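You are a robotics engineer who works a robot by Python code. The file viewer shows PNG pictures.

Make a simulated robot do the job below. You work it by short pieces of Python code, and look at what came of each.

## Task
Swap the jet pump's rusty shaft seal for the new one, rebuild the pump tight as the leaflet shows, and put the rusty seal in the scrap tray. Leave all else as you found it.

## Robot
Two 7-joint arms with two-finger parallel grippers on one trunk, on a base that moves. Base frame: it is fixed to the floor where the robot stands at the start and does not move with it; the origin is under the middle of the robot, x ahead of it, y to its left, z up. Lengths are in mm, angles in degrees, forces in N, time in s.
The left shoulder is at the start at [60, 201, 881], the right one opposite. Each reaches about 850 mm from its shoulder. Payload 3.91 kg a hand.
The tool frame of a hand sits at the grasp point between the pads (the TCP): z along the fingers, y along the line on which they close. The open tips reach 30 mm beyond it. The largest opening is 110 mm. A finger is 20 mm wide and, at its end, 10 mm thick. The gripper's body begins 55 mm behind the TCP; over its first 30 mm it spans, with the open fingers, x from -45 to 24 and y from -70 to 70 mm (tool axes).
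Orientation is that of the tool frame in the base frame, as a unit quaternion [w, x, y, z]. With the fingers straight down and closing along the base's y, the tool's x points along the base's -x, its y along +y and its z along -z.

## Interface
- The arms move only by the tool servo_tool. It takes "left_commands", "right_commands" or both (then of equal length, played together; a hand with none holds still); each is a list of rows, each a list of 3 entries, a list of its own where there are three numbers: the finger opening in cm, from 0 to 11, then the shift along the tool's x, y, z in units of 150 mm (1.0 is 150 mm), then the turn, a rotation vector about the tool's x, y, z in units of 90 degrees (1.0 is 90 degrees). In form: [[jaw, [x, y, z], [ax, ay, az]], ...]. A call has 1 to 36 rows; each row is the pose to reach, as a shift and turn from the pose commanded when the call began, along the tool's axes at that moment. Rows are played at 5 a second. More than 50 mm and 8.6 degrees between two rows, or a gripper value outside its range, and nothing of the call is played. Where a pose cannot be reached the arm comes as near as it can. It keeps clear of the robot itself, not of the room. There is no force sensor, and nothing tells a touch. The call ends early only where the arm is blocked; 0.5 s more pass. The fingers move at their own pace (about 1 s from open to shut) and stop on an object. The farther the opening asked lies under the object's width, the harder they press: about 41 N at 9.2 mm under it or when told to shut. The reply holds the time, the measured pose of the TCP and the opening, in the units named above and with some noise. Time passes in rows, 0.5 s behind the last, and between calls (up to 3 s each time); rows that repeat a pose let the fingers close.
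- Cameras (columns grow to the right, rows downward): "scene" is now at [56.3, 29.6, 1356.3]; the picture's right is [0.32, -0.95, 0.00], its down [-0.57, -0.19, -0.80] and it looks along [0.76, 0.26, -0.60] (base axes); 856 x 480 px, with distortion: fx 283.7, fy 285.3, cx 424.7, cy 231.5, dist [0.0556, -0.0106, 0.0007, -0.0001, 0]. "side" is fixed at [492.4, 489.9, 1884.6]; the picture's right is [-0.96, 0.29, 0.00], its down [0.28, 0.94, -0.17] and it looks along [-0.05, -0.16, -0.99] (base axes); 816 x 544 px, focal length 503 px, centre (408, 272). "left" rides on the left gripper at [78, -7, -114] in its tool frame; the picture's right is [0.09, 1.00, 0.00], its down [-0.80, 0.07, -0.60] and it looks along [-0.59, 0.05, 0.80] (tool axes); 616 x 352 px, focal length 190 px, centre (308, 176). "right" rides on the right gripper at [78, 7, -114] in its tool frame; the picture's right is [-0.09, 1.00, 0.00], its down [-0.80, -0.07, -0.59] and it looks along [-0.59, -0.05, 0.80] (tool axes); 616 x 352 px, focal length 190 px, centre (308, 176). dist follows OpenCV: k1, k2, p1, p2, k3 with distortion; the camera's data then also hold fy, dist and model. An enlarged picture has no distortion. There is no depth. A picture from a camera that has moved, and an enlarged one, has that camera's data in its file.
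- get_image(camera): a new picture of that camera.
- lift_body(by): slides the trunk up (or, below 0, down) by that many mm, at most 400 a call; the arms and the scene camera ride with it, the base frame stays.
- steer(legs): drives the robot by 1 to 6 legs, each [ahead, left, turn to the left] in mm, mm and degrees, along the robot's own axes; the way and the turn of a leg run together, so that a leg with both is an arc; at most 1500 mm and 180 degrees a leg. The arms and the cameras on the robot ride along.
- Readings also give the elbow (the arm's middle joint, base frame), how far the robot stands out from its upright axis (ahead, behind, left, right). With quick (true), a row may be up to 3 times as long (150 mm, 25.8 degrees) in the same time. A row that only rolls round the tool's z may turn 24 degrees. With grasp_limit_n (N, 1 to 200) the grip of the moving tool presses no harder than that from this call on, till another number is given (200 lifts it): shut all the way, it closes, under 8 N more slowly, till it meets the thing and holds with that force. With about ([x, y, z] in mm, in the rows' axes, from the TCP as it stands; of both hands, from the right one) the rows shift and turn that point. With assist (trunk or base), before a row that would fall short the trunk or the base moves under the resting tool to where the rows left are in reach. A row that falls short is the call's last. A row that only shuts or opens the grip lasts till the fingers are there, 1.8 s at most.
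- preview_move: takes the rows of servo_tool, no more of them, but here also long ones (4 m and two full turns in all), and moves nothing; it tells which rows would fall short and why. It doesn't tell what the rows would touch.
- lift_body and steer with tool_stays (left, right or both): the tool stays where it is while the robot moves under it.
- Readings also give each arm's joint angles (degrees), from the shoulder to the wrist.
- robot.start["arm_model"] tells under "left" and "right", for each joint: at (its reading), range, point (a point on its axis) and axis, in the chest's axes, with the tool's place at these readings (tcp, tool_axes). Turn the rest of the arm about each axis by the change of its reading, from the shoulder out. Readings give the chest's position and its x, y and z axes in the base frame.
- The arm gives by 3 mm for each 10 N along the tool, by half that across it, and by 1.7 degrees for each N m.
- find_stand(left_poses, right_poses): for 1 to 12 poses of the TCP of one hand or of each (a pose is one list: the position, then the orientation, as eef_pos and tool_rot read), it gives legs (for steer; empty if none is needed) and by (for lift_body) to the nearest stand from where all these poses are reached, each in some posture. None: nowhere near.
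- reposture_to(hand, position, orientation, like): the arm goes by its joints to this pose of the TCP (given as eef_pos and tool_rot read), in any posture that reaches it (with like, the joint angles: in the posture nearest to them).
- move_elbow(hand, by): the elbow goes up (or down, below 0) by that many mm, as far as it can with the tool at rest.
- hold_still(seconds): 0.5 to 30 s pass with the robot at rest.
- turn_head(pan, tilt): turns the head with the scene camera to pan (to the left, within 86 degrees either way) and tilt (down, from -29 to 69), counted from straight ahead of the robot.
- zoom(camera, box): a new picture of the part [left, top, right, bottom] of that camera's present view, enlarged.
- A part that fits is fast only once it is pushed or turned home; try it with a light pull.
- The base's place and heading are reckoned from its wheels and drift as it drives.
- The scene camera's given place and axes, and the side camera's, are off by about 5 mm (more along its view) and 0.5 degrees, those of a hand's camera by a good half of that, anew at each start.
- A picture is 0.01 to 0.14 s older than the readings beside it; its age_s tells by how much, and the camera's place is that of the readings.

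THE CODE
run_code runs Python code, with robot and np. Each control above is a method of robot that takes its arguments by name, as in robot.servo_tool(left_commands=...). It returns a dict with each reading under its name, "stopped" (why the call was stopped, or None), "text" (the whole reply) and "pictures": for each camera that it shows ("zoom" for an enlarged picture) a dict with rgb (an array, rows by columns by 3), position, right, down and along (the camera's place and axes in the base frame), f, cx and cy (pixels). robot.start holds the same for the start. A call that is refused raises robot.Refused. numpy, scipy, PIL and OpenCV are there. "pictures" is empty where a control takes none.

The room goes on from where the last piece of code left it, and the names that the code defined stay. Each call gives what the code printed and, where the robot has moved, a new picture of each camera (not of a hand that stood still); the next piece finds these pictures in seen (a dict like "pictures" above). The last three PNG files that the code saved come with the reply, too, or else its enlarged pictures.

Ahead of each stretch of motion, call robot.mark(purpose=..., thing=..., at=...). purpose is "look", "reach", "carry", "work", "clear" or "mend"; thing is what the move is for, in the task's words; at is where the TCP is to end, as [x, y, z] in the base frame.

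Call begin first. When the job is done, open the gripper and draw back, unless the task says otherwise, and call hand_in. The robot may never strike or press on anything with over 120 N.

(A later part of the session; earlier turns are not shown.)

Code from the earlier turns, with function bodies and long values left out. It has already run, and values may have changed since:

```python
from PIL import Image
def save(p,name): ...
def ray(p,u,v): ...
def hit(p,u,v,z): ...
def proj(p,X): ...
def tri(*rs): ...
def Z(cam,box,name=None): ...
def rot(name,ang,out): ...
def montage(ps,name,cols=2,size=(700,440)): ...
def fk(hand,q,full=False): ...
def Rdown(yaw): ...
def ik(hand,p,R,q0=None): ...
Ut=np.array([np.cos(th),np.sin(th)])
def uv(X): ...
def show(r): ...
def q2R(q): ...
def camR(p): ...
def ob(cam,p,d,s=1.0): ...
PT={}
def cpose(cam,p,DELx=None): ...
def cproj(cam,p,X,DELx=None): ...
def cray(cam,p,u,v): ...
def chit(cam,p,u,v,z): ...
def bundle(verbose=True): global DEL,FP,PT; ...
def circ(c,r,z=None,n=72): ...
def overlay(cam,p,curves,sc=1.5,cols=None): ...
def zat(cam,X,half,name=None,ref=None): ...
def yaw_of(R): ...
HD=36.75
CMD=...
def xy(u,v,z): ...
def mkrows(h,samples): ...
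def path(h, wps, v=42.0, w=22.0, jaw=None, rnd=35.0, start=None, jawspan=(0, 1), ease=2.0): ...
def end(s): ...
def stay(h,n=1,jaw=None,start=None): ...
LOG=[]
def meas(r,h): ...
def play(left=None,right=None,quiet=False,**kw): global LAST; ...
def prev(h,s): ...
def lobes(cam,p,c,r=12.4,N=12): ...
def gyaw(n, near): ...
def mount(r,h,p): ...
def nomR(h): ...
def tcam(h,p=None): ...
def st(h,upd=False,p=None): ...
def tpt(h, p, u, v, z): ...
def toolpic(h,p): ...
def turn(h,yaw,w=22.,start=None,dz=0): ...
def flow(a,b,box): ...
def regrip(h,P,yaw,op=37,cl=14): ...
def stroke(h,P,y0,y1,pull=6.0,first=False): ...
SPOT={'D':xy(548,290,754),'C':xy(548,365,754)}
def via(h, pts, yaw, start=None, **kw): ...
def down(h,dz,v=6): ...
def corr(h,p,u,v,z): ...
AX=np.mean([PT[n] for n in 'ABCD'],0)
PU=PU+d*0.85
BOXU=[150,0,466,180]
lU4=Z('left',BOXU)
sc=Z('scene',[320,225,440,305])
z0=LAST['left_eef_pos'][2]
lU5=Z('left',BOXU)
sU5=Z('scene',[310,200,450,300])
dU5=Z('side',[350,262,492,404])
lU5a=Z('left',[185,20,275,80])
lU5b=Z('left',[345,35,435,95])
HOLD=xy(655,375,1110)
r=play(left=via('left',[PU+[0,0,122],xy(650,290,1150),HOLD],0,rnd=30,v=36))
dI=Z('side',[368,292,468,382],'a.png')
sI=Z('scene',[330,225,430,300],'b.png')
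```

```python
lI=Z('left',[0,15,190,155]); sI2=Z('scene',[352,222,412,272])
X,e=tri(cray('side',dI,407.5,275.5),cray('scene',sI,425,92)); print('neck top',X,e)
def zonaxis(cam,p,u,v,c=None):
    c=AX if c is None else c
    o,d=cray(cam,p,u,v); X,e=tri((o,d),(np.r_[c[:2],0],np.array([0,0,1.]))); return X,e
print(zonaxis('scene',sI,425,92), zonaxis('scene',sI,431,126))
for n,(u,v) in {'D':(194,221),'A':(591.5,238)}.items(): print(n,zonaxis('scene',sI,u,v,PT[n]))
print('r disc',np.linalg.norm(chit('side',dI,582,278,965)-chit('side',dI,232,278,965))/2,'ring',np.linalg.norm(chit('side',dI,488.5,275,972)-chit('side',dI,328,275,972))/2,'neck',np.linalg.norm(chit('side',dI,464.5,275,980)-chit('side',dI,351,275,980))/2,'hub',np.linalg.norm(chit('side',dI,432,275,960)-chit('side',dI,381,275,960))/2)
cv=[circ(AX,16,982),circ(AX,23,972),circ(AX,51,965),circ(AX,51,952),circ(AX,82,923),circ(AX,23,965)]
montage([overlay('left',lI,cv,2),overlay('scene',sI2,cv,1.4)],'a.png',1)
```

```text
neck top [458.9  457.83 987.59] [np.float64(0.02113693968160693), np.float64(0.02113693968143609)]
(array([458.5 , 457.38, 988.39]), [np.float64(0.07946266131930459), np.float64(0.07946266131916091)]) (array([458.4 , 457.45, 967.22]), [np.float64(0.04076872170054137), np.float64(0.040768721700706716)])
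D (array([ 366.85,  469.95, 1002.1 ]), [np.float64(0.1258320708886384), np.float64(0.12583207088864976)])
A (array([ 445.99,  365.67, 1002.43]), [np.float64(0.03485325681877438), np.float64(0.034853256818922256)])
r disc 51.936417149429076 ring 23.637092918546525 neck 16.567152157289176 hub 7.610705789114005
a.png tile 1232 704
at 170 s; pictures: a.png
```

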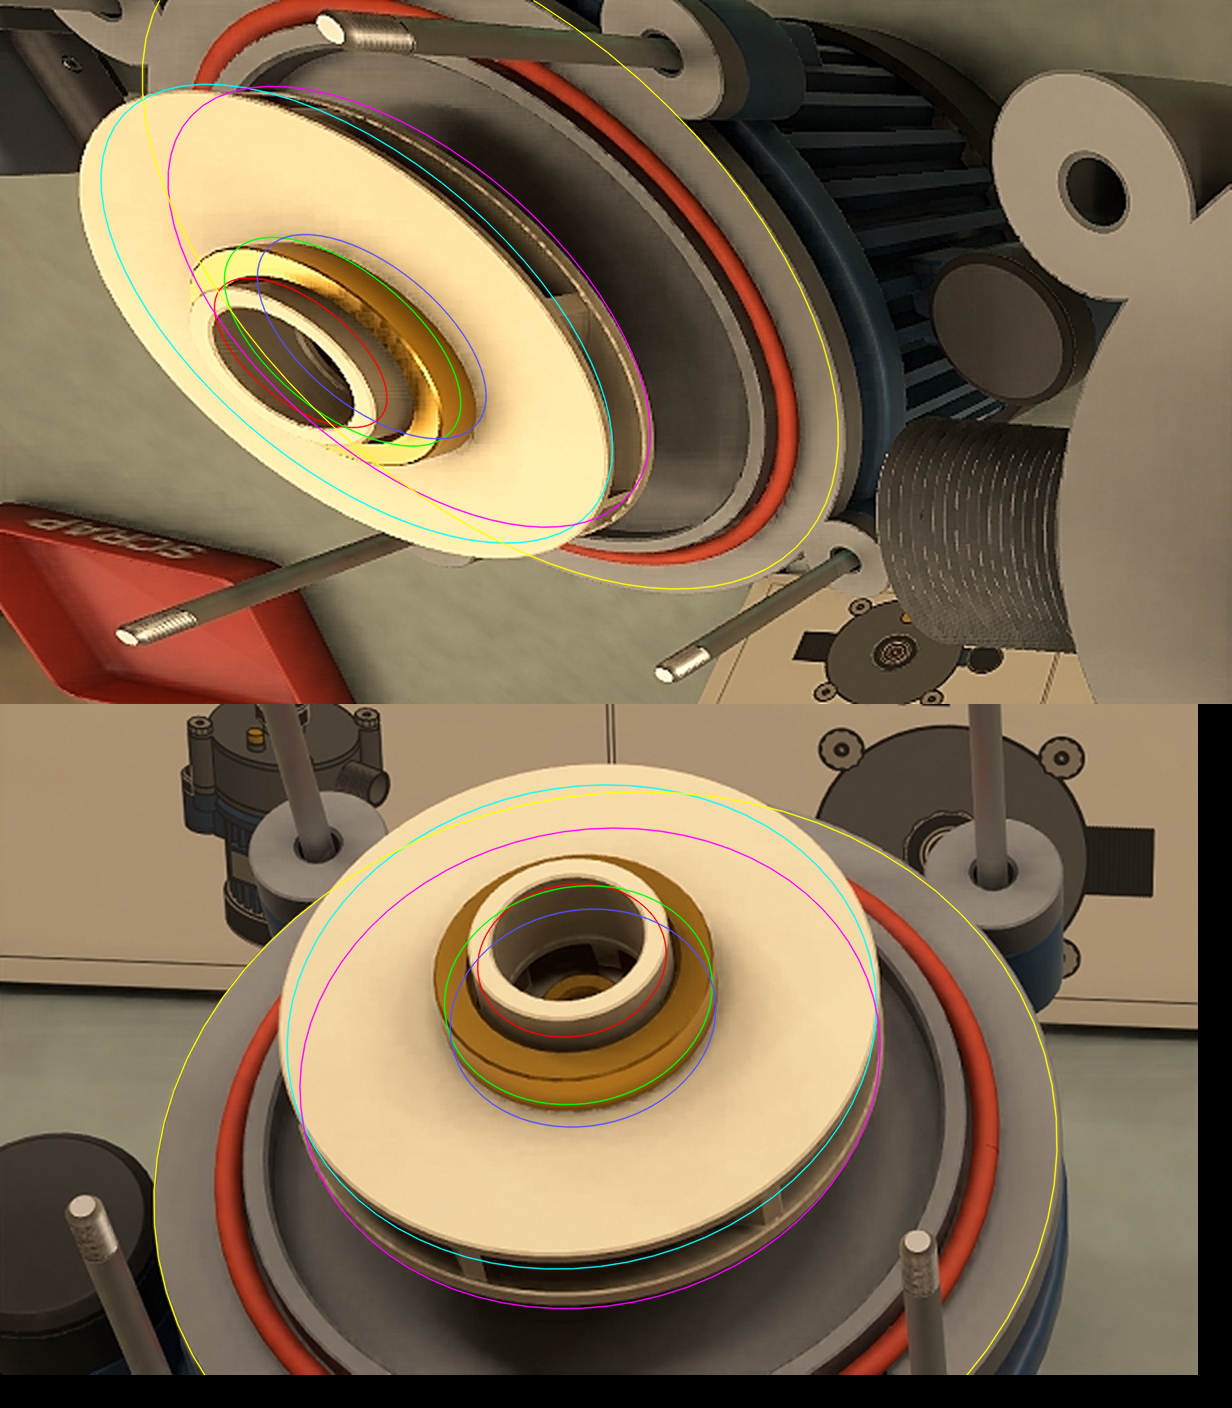

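```python
for u,v in [(378,247),(523,219)]:
    X=chit('scene',sI,u,v,962.5); print('vane',np.degrees(np.arctan2(*(X[:2]-AX[:2])[::-1]))%360,np.linalg.norm(X[:2]-AX[:2]))
PI=np.array([458.55,456.7,1010.5])
robot.mark(purpose='reach',thing='impeller',at=list(PI))
c=CMD['right']['p']
s=path('right',[(c+[0,0,60],85),(xy(600,-130,1075),-30),(PI+[0,0,58],-100),(PI+[0,0,20],-105)],rnd=60,jaw=48,jawspan=(0.3,0.31)); print(len(s))
r=play(right=s)
rI1=Z('right',[230,90,386,190])
hz=CMD['right']['p'][2]
a=overlay('right',toolpic('right',rI1),[circ([0,0,hz-988.4],16.5),circ([0,0,hz-979.5],23.5),circ([0,0,hz-971.5],52)],2)
Image.fromarray(a).save('a.png')
```

```text
vane 202.8498138519353 50.484137229931605
vane 263.81385281014883 50.82556980781209
26
t=176.4 right cmd [ 458.55  456.7  1030.5 ] yaw -105.0 | err [-0.05  2.3   0.1 ] dyaw 0.11 tilt [ 0.19 -0.13] jaw 48.2 j7 168.9 chestz 1064.5
at 176 s; pictures: scene, right, side, a.png
```

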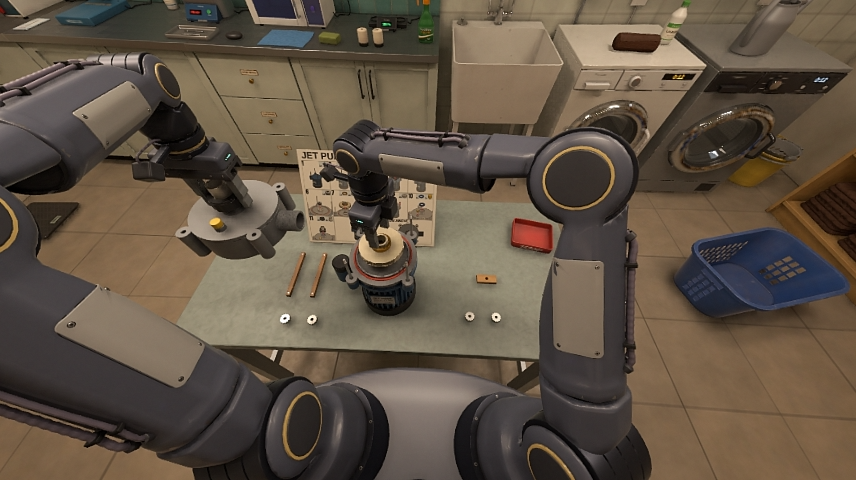

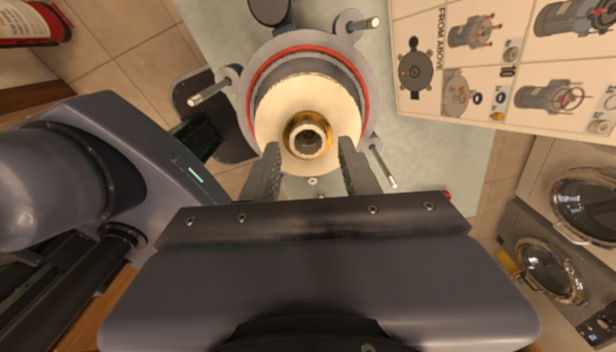

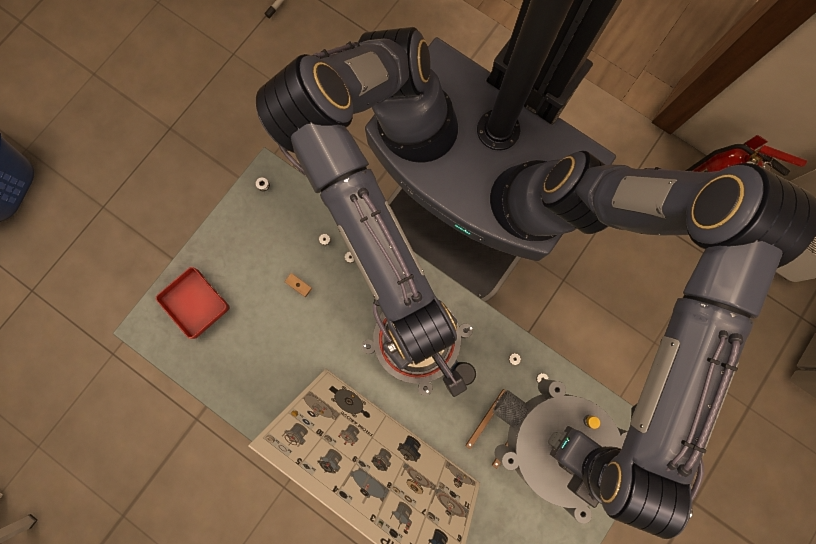

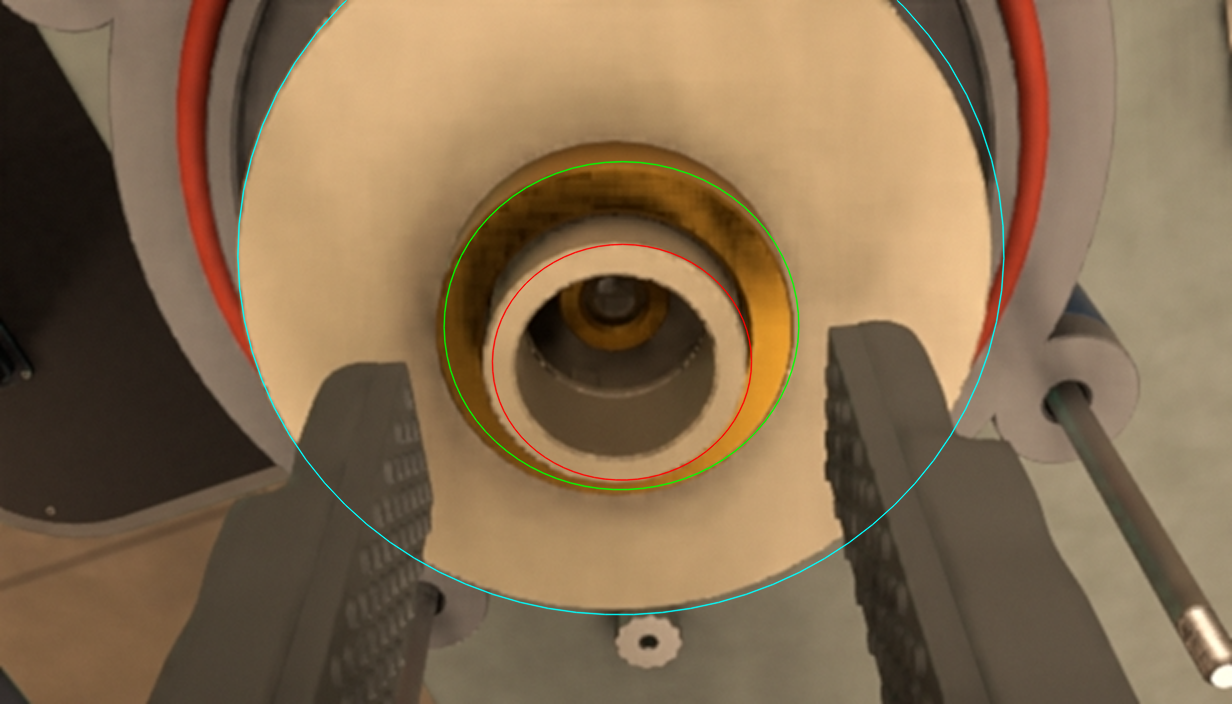

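```python
d=np.array([*(Rdown(HD-105)@np.array([-0.1,-0.8,0]))]); PI=PI+d*0.6; print(PI)
s=path('right',[(PI,-105)],v=10,ease=1.0); s+=stay('right',1,jaw=20,start=end(s))
r=play(right=s); BI=[220,50,400,190]; rI2=Z('right',BI); lI2=Z('left',[0,15,190,155])
robot.mark(purpose='work',thing='impeller',at=list(PI))
r=play(right=turn('right',-20,w=14,dz=0.3)); rI3=Z('right',BI); lI3=Z('left',[0,15,190,155])
montage([rI2,rI3,lI2,lI3],'a.png')
```

```text
[ 458.13  456.47 1010.5 ]
t=178.1 right cmd [ 458.13  456.47 1010.5 ] yaw -105.0 | err [-0.13  1.13 -0.9 ] dyaw -0.40 tilt [ 0.12 -0.22] jaw 45.7 j7 167.5 chestz 1064.5
t=180.1 right cmd [ 458.13  456.47 1010.8 ] yaw -20.0 | err [0.57 1.73 1.2 ] dyaw 0.05 tilt [-0.06 -0.36] jaw 45.7 j7 89.0 chestz 1064.2
a.png tile 616 352
at 180 s; pictures: scene, right, side, a.png
```

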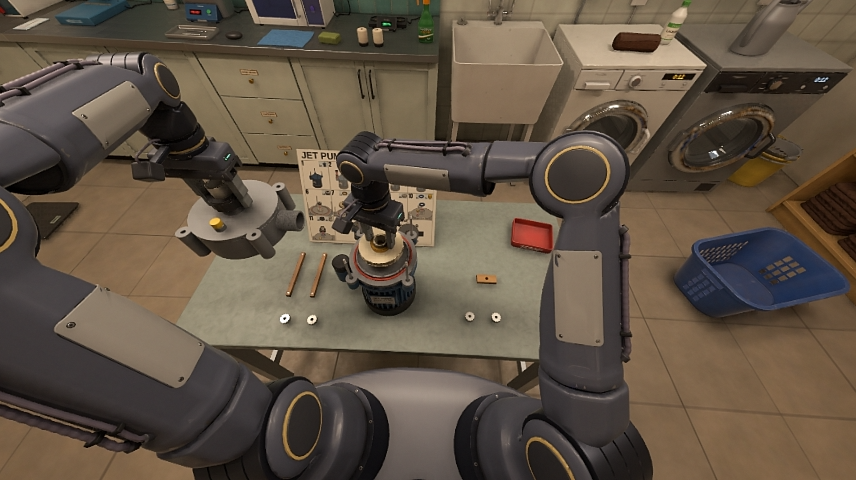

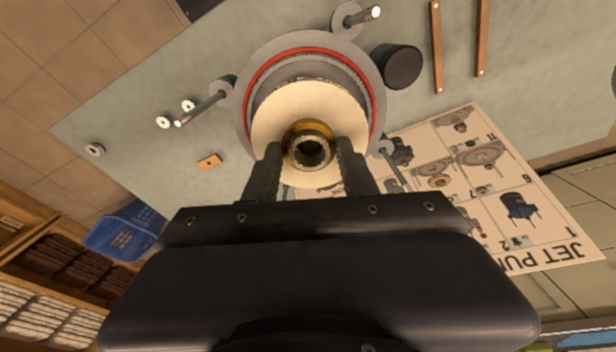

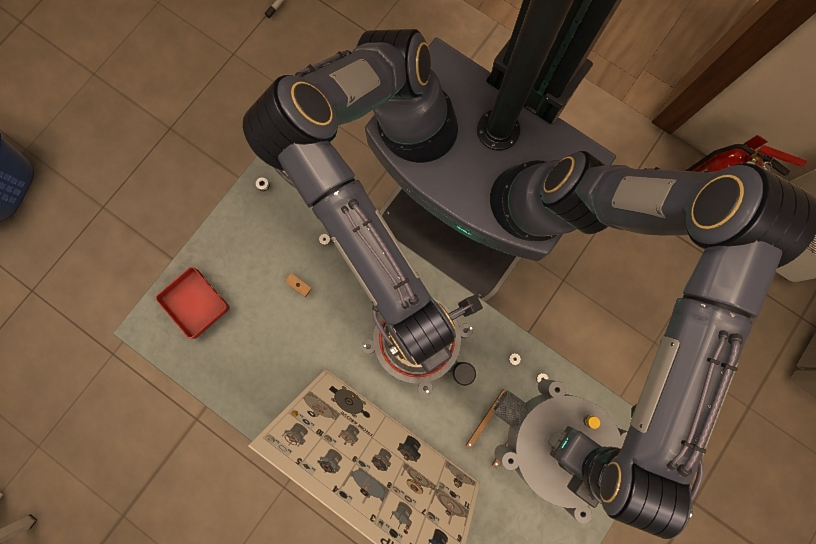

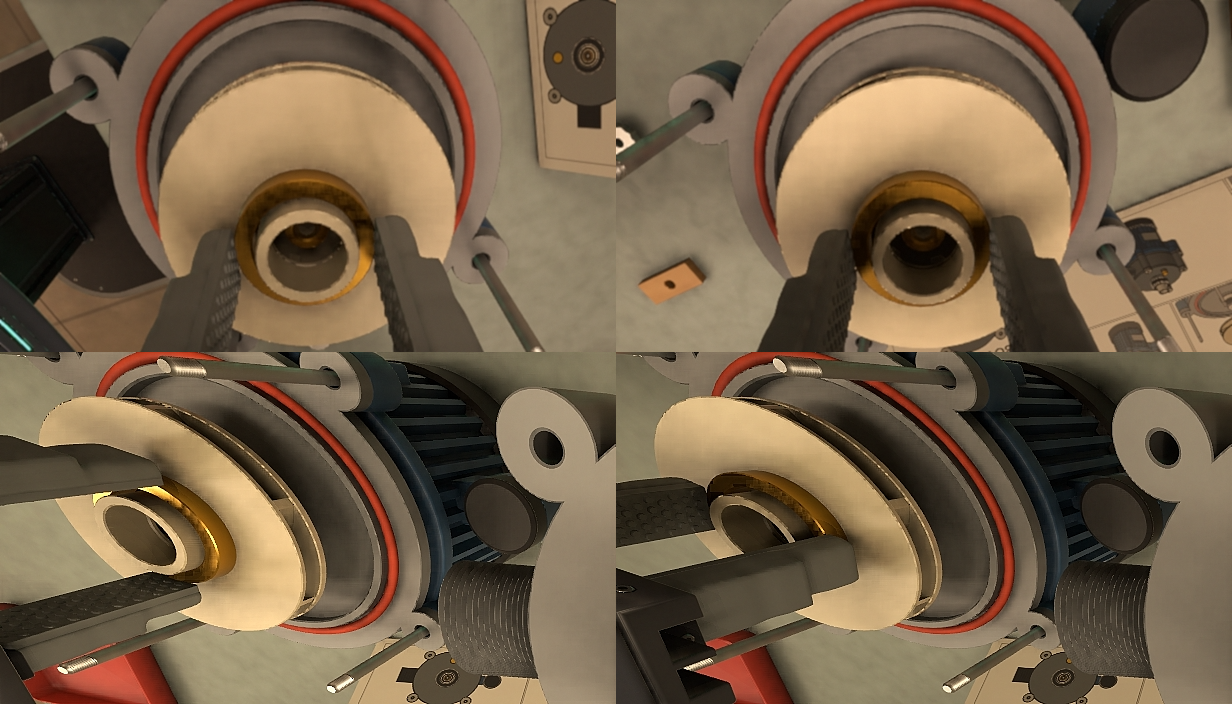

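```python
PI[2]=1012.8
robot.mark(purpose='mend',thing='impeller',at=list(PI))
c=CMD['right']
r=play(right=[(c['p'],-20,53),(PI,-20,53),(PI,-20,53),(PI,-20,20)])
rI2=Z('right',BI); lI2=Z('left',[0,15,190,155])
if r['right_gripper_width']<36:
    robot.mark(purpose='work',thing='impeller',at=list(PI))
    r=play(right=turn('right',70,w=14,dz=0.3))
rI3=Z('right',BI); lI3=Z('left',[0,15,190,155])
montage([rI2,rI3,lI2,lI3],'a.png')
```

```text
t=182.0 right cmd [ 458.13  456.47 1012.8 ] yaw -20.0 | err [-0.03  0.93  0.  ] dyaw -0.07 tilt [-0.1  -0.13] jaw 32.7 j7 88.9 chestz 1064.2
t=184.2 right cmd [ 458.13  456.47 1013.1 ] yaw 70.0 | err [ 0.27  1.43 -0.1 ] dyaw -0.08 tilt [-0.21  0.3 ] jaw 32.4 j7 5.7 chestz 1063.7
a.png tile 616 352
at 184 s; pictures: scene, right, side, a.png
```

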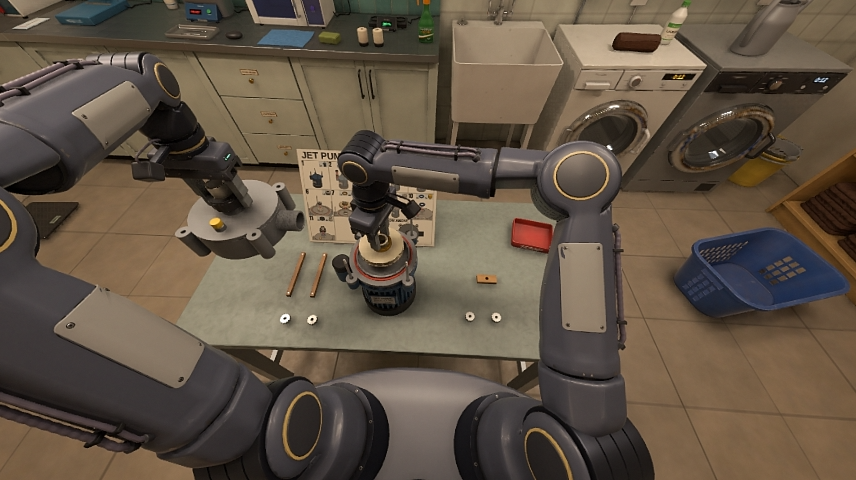

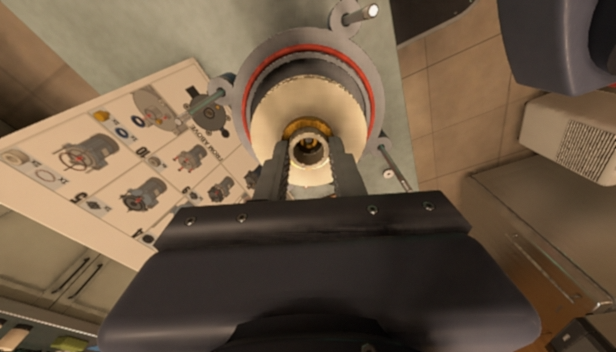

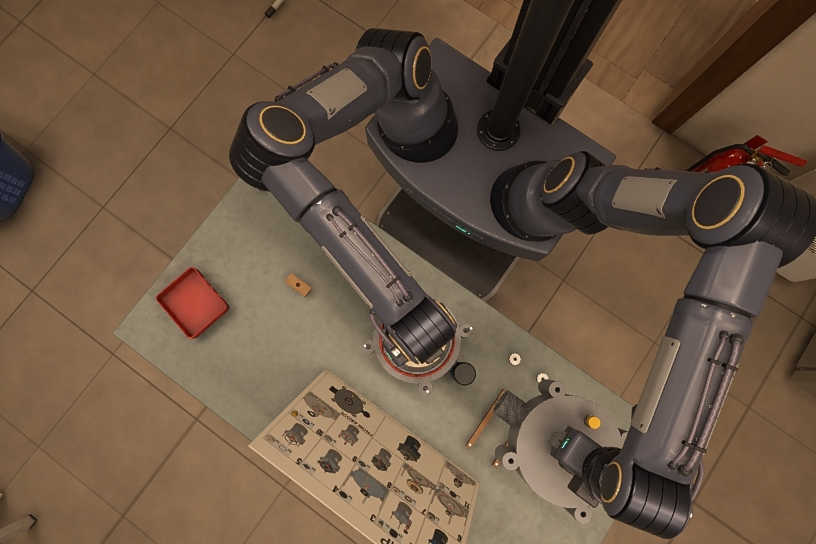

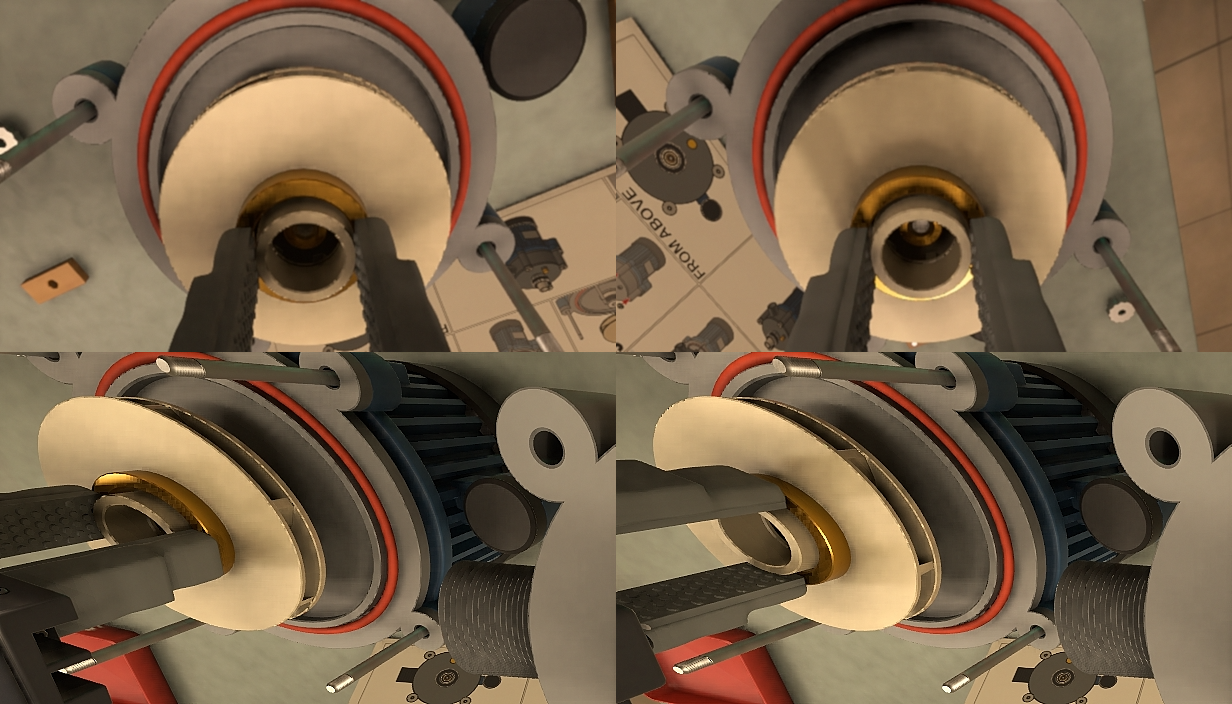

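```python
LB=[0,15,190,155]; lIref=lI2
def stroke(h,P,y0,y1,pull=6.0,first=False,op=37,cl=14):
    r=LAST if first else play(**{h:regrip(h,P,y0,op,cl)},quiet=True)
    z0=r[h+'_eef_pos'][2]; j=r[h+'_gripper_width']
    r=play(**{h:turn(h,y1,w=23.5,dz=pull)},quiet=True); rise=r[h+'_eef_pos'][2]-z0
    print(f"stroke {h} t={r['clock']} jaw {j}->{r[h+'_gripper_width']} rise {rise:.1f} z {r[h+'_eef_pos'][2]} err {np.array(r[h+'_eef_pos'])-CMD[h]['p']} dyaw {meas(r,h)[1]-y1:.2f} j7 {r[h+'_joint angles'][6]}")
    return rise
def imp_rise(p):
    a,m=flow(lIref,p,(30,35,110,100)); b,m2=flow(lIref,p,(330,200,420,280))
    X=np.r_[AX[:2]-52*Ut,971.5]; g=cproj('left',lIref,X+[0,0,1])-cproj('left',lIref,X)
    print('   impeller image shift',a-b,m,m2,'per mm',g,'-> rise %.1f'%((a-b)@g/(g@g)))
rise=stroke('right',PI,0,230,pull=4,first=True); la=Z('left',LB); imp_rise(la)
if rise<3:
    rise=stroke('right',PI+[0,0,0.9],-100,230,pull=5.5,op=43,cl=20)
lb=Z('left',LB); imp_rise(lb); rI4=Z('right',BI)
montage([la,lb,rI4],'a.png',3)
```

```text
stroke right t=186.3 jaw 32.4->32.4 rise 0.3 z 1013.3 err [-1.13  1.03 -3.8 ] dyaw -0.24 j7 -147.7
   impeller image shift [-2.03 -0.36] 0.92 0.95 per mm [-2.78 -0.09] -> rise 0.7
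stroke right t=194.9 jaw 32.4->32.4 rise 1.6 z 1014.1 err [ 0.77  1.43 -5.1 ] dyaw -0.07 j7 -147.7
   impeller image shift [-5.52  0.1 ] 0.93 0.95 per mm [-2.78 -0.09] -> rise 2.0
a.png tile 616 352
at 195 s; pictures: scene, right, side, a.png
```

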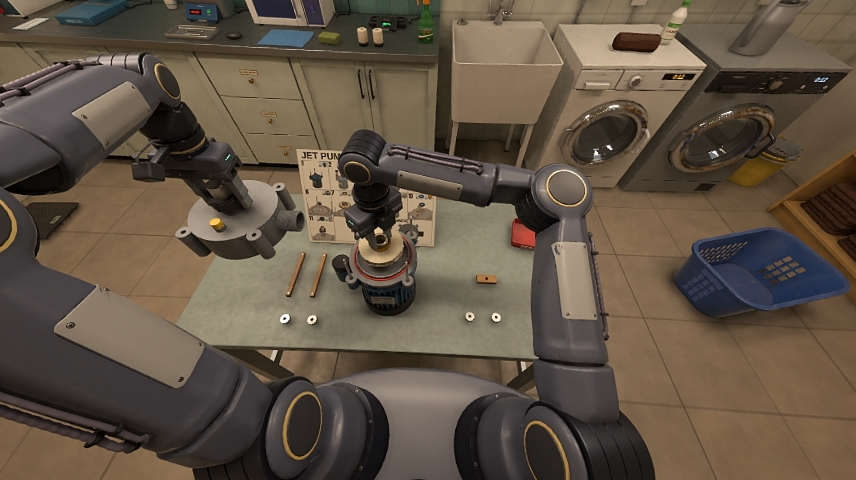

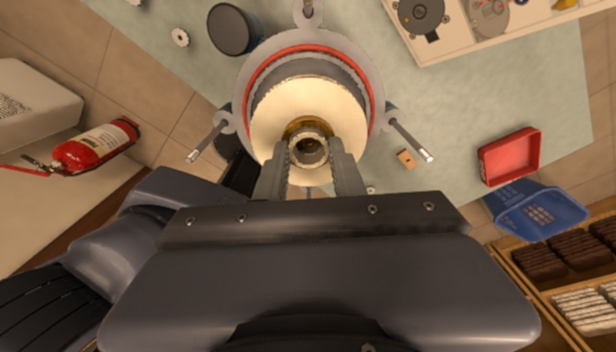

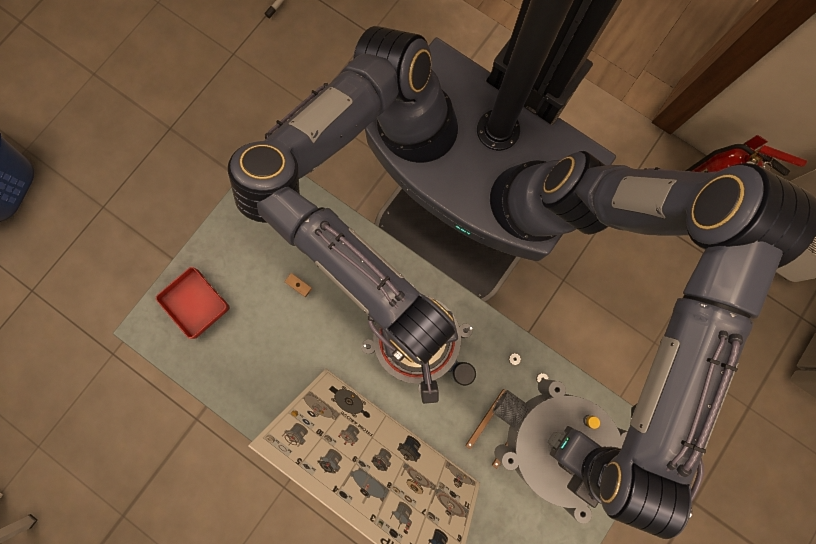

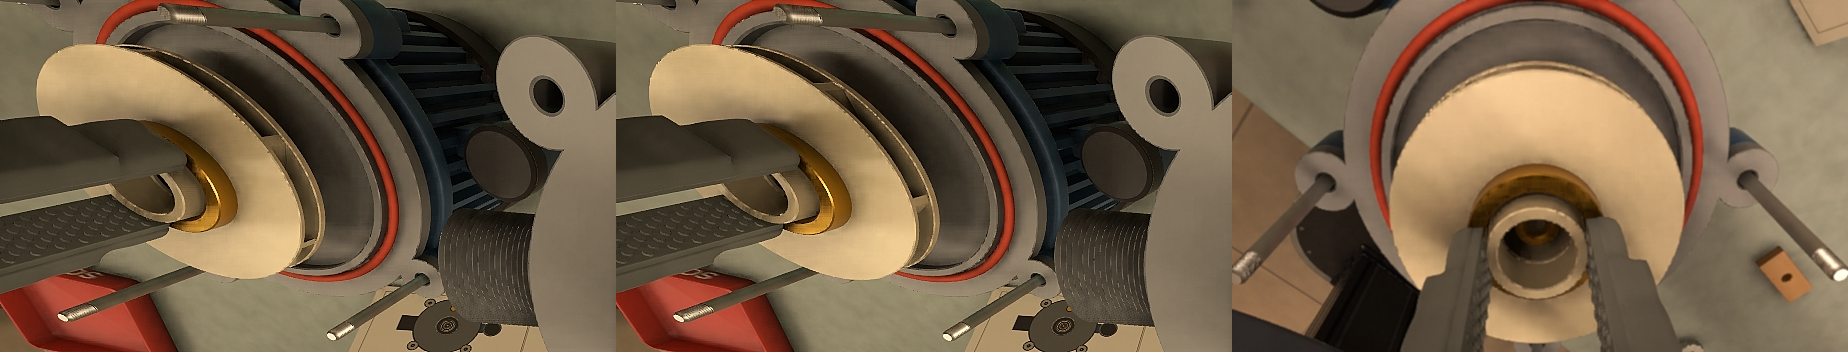

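```python
tot=580
for k in range(2):
    y0=-100 if k==0 else 35
    rise=stroke('right',PI+[0,0,tot/360*1.25],y0,230,pull=5.5,op=43,cl=20); tot+=230-y0
    lb=Z('left',LB); imp_rise(lb); print(tot)
    if rise>3.5: break
rI4=Z('right',BI)
montage([lb,rI4],'a.png',2)
```

```text
stroke right t=203.6 jaw 32.4->32.4 rise 2.4 z 1016.1 err [-0.43  0.43 -4.21] dyaw -0.24 j7 -147.7
   impeller image shift [-8.81 -0.21] 0.91 0.97 per mm [-2.78 -0.09] -> rise 3.2
910
stroke right t=209.9 jaw 33.1->33.0 rise 1.1 z 1016.3 err [ 0.67  2.93 -5.16] dyaw 0.09 j7 -147.8
   impeller image shift [-11.96  -0.48] 0.9 0.94 per mm [-2.78 -0.09] -> rise 4.3
1105
a.png tile 616 352
at 210 s; pictures: scene, side, a.png
```

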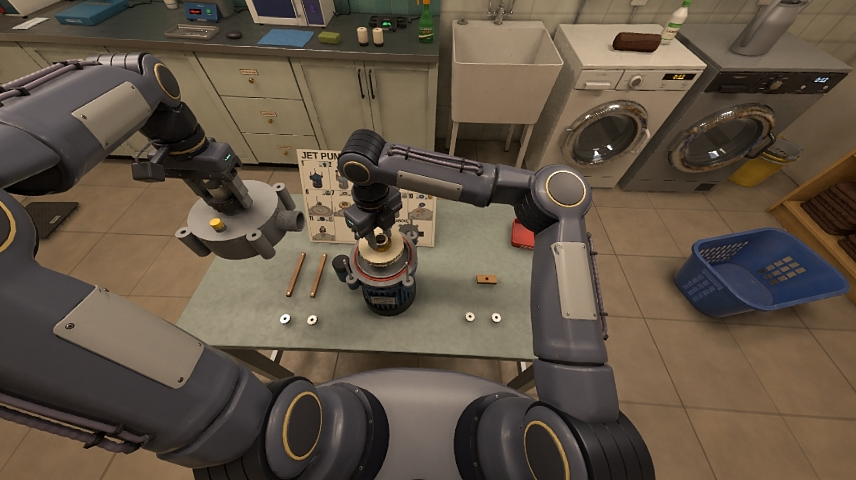

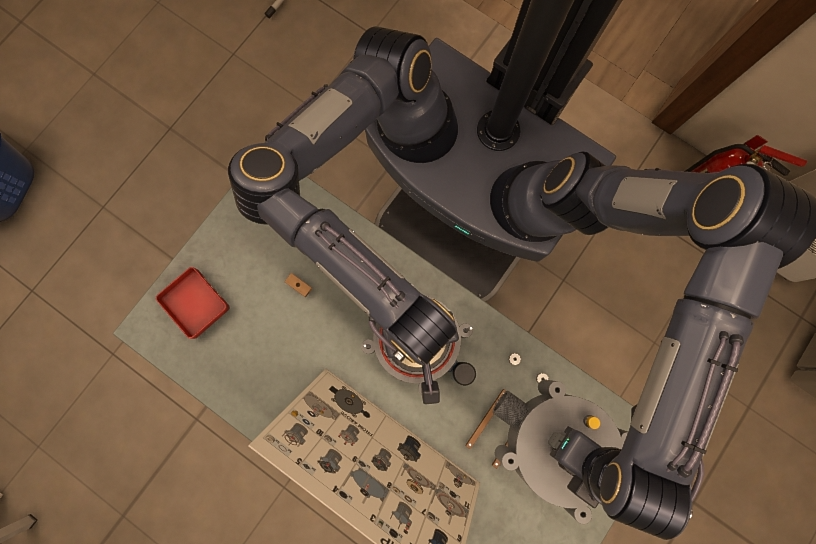

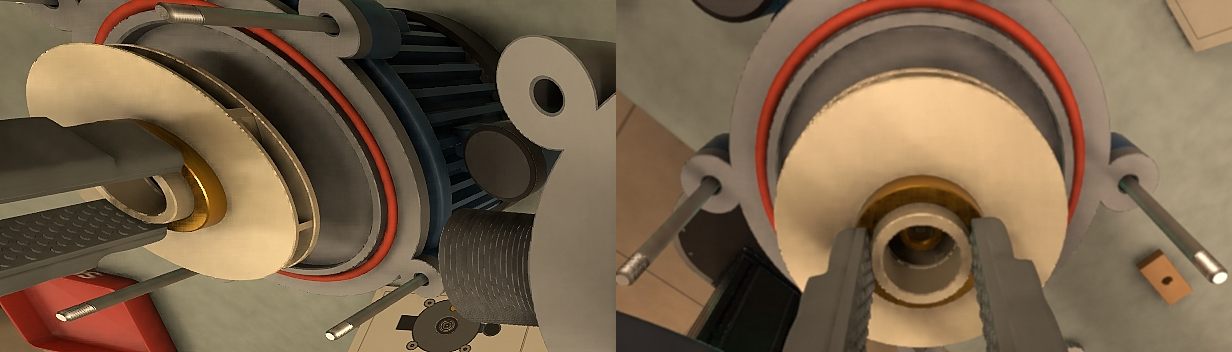

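```python
A_=[];b_=[]
for yw,(u,v),z in [(-105,(306,246),22.0),(-20,(306,250),24.3),(-100,(303,246),24.3),(35,(305,255),24.3)]:
    t=tpt('right',rI4,u,v,z); ex=(Rdown(HD+yw)@[1,0,0])[:2]; print(yw,t,ex); A_.append(np.r_[ex,1]); b_.append(t[0])
print(np.linalg.lstsq(np.array(A_),np.array(b_),rcond=None)[0])
E=np.array([l[2]-l[1]['p'] for l in LOG if l[0]=='right']); print(E.mean(0),E[-14:].mean(0),len(E))
E=np.array([l[2]-l[1]['p'] for l in LOG if l[0]=='left']); print(E.mean(0),len(E))
```

```text
-105 [ 5.15  0.67 22.  ] [-0.37  0.93]
-20 [ 2.46  0.47 24.3 ] [-0.96 -0.29]
-100 [ 4.   -0.38 24.3 ] [-0.45  0.89]
35 [ 0.65 -0.   24.3 ] [-0.31 -0.95]
[-0.51  2.07  2.5 ]
[ 0.01  0.8  -0.57] [ 0.11  1.03 -1.44] 33
[-0.71 -0.15  0.51] 32
at 210 s; pictures: none, as the robot has not moved
```

```python
PI=PI+[-0.2,1.4,0]
rise=stroke('right',PI+[0,0,4.0],-100,230,pull=5.5,op=43,cl=20); tot+=330
lb=Z('left',LB); imp_rise(lb); print(tot)
rI5=Z('right',BI)
montage([lb,rI5],'a.png',2)
```

```text
stroke right t=218.3 jaw 33.0->33.0 rise 1.3 z 1017.3 err [-0.23  0.83 -5.  ] dyaw 0.01 j7 -147.7
   impeller image shift [-13.66  -0.52] 0.91 0.94 per mm [-2.78 -0.09] -> rise 4.9
1435
a.png tile 616 352
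at 218 s; pictures: scene, side, a.png
```

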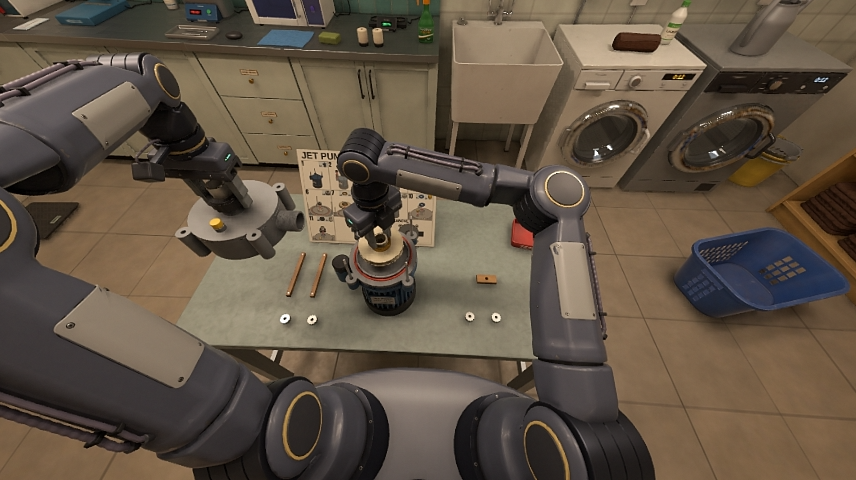

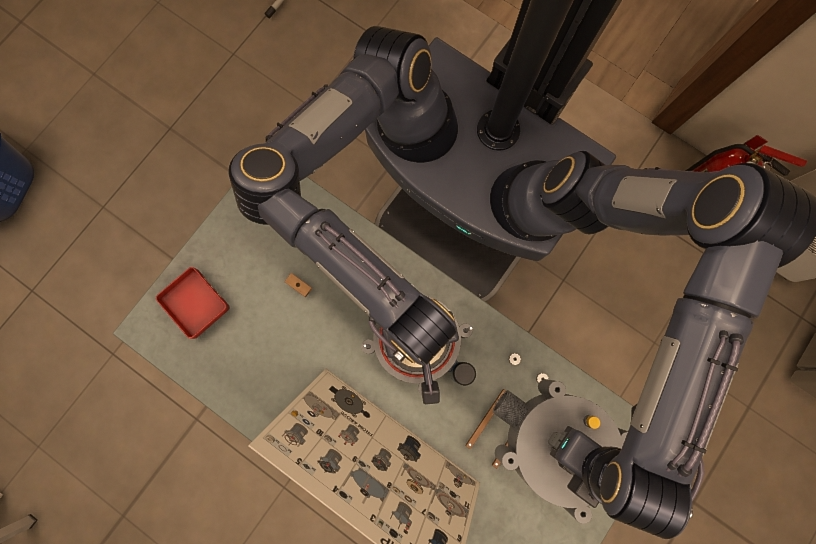

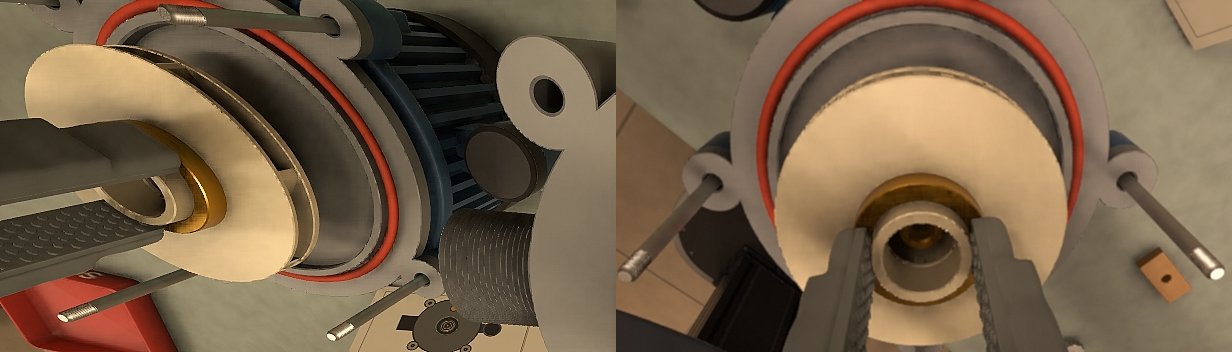

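```python
rise=stroke('right',PI,0,250,pull=0,first=True); tot+=20
lb=Z('left',LB); imp_rise(lb); print(tot)
if rise<2.5:
    rise=stroke('right',PI+[0,0,tot/360*1.25],-100,230,pull=5.5,op=43,cl=20); tot+=330
    lb=Z('left',LB); imp_rise(lb); print(tot)
rI5=Z('right',BI)
montage([lb,rI5],'a.png',2)
```

```text
stroke right t=219.4 jaw 33.0->33.0 rise 5.0 z 1022.3 err [0.47 1.43 0.  ] dyaw 0.08 j7 -167.6
   impeller image shift [-29.03   1.19] 0.89 0.93 per mm [-2.78 -0.09] -> rise 10.4
1455
a.png tile 616 352
at 219 s; pictures: scene, right, side, a.png
```

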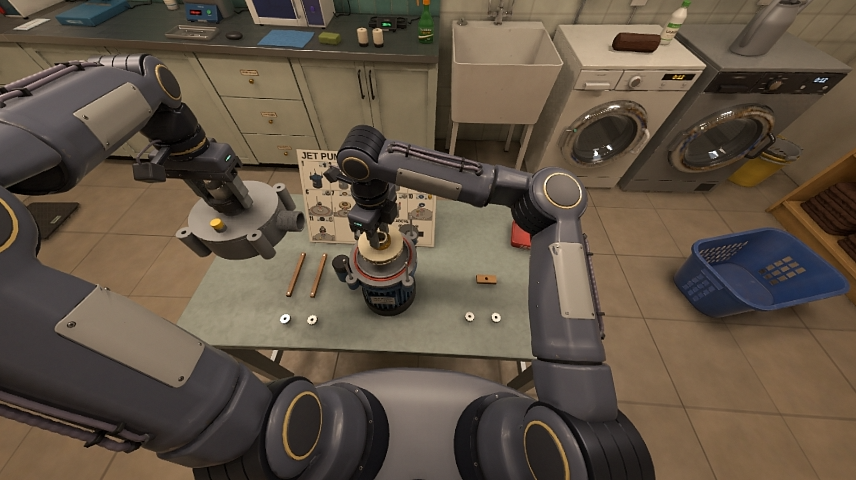

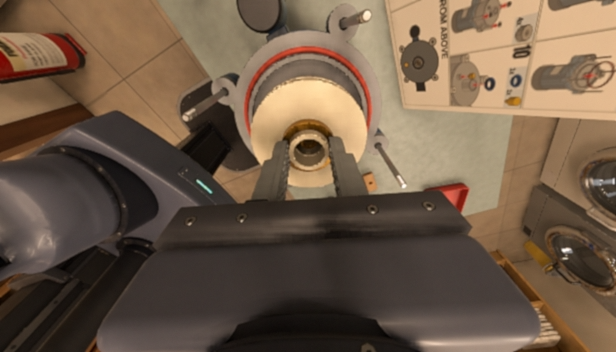

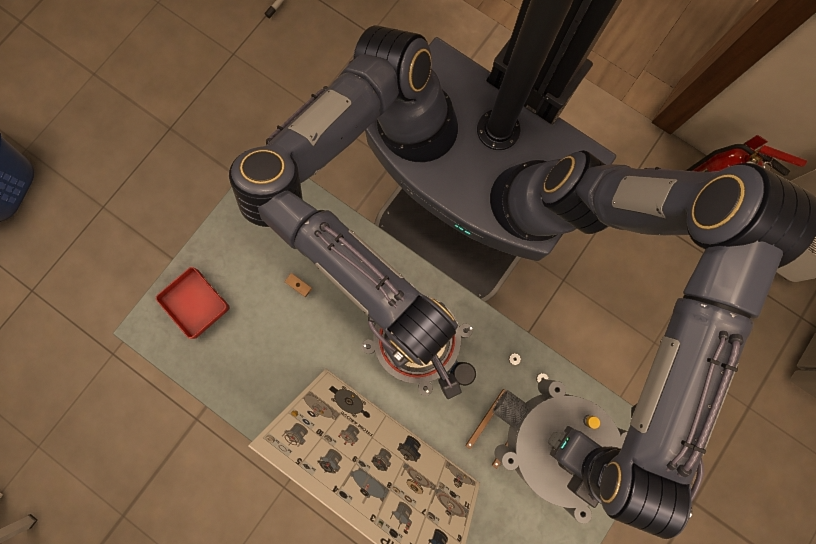

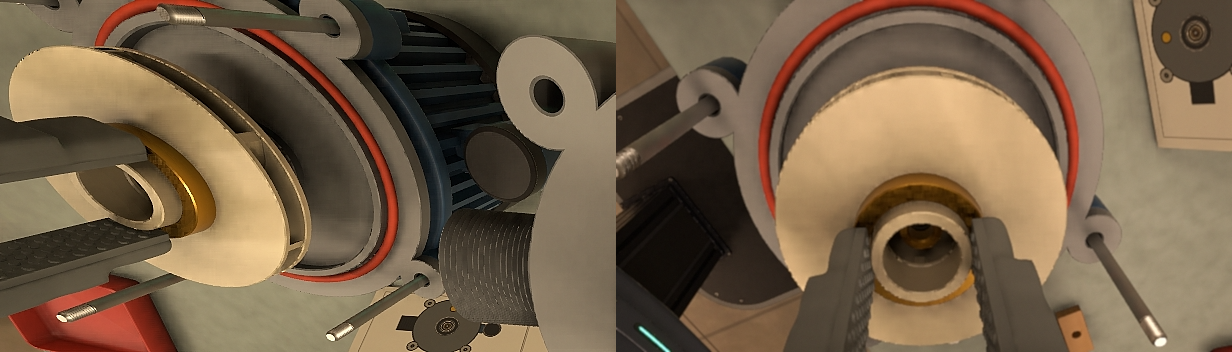

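```python
SPOT['I']=xy(690,-325,780)
c=CMD['right']['p']; T=SPOT['I']
robot.mark(purpose='carry',thing='impeller',at=list(T))
s=path('right',[(c+[0,0,14],250)],v=7,ease=1)
s+=path('right',[(c+[0,0,95],235),(xy(660,-200,1085),170),(np.r_[T[:2],920],120),(T+[0,0,22],90)],rnd=45,start=end(s),v=38,ease=1.5); print(len(s))
r=play(right=s)
rI6=Z('right',BI)
dS=Z('side',[398,320,438,356]); sS=Z('scene',[362,238,402,268]); lS=Z('left',[50,55,140,110])
montage([rI6,dS,sS,overlay('left',lS,[],1.35)],'a.png')
```

```text
24
t=225.3 right cmd [745.26 162.21 802.  ] yaw 90.0 | err [-0.46 -0.01 -0.1 ] dyaw 0.02 tilt [-0.21 -0.15] jaw 33.0 j7 -54.3 chestz 1061.9
a.png tile 856 544
at 225 s; pictures: scene, right, side, a.png
```

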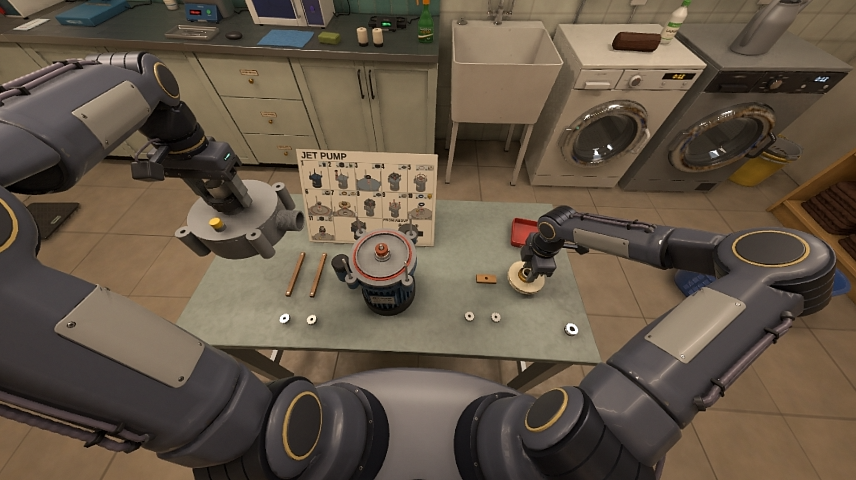

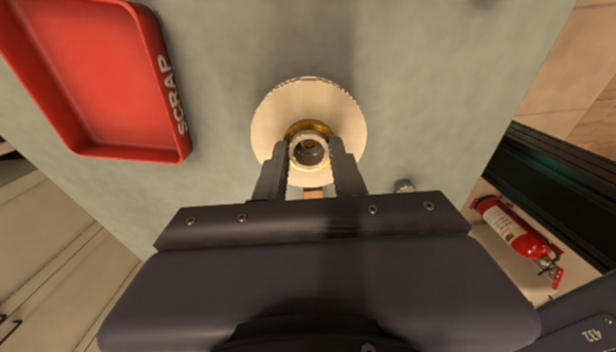

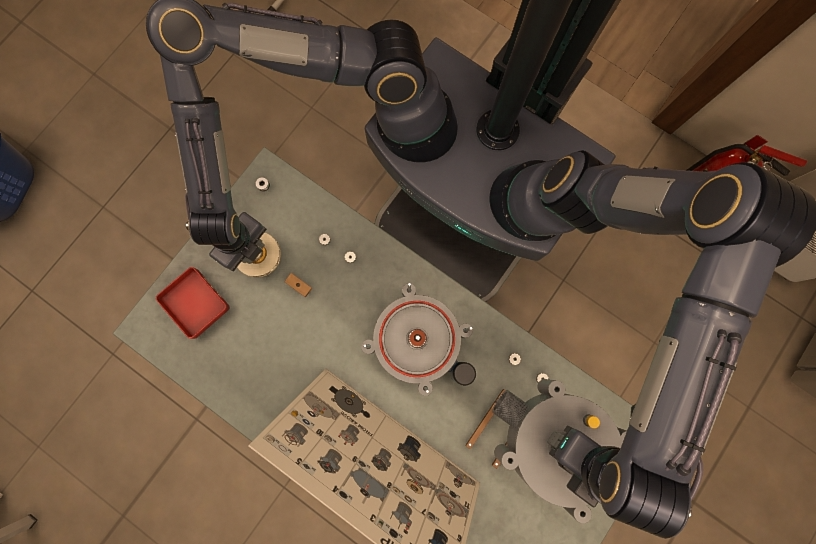

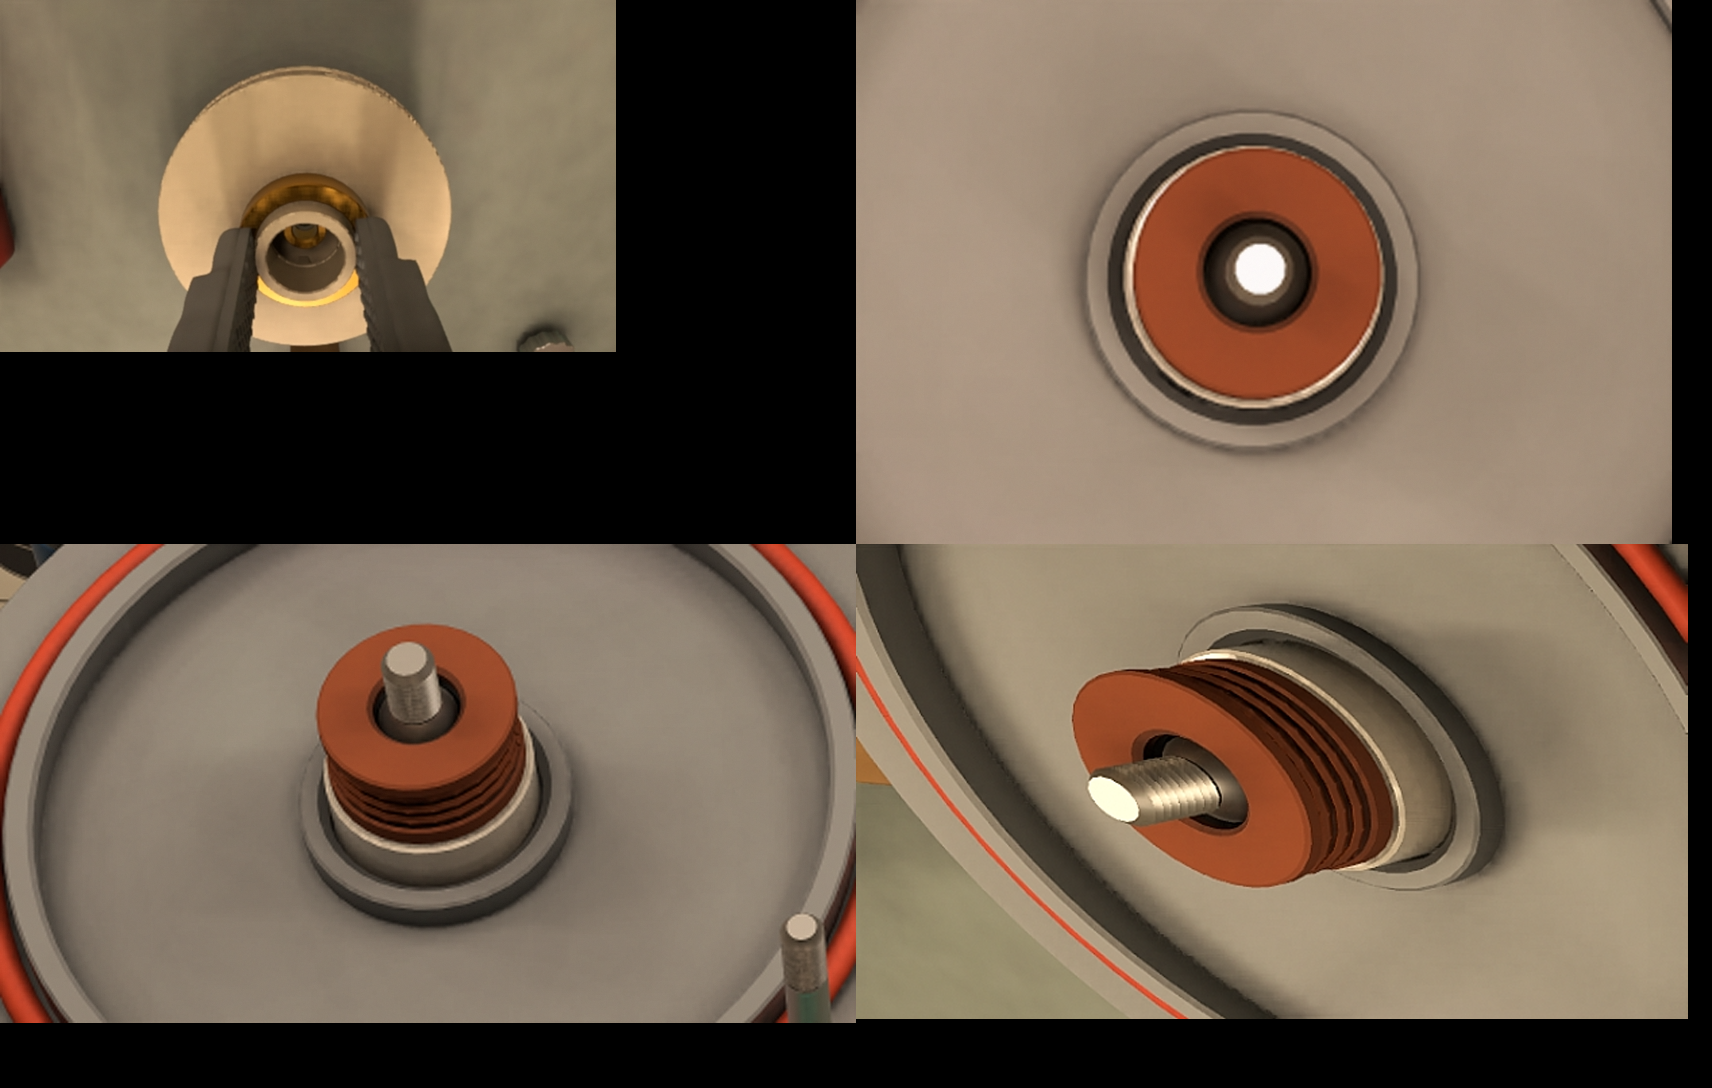

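```python
print('seal top',zonaxis('scene',sS,417,703-544+2),'stub top',zonaxis('scene',sS,407,658.5-544))
print(tri(cray('side',dS,1260.5-856,268.5),cray('scene',sS,407,658.5-544)))
cv=[circ(AX,14,953.5),circ(AX,14,937),circ(AX,3,967)]
Image.fromarray(overlay('scene',sS,cv,1.3)).save('a.png')
```

```text
seal top (array([458.62, 457.29, 952.7 ]), [np.float64(0.23003049508902995), np.float64(0.2300304950889764)]) stub top (array([458.58, 457.33, 964.99]), [np.float64(0.17248483290023114), np.float64(0.17248483290023023)])
(array([458.64, 457.36, 964.91]), [np.float64(0.13969503562137423), np.float64(0.13969503562141095)])
at 225 s; pictures: a.png
```

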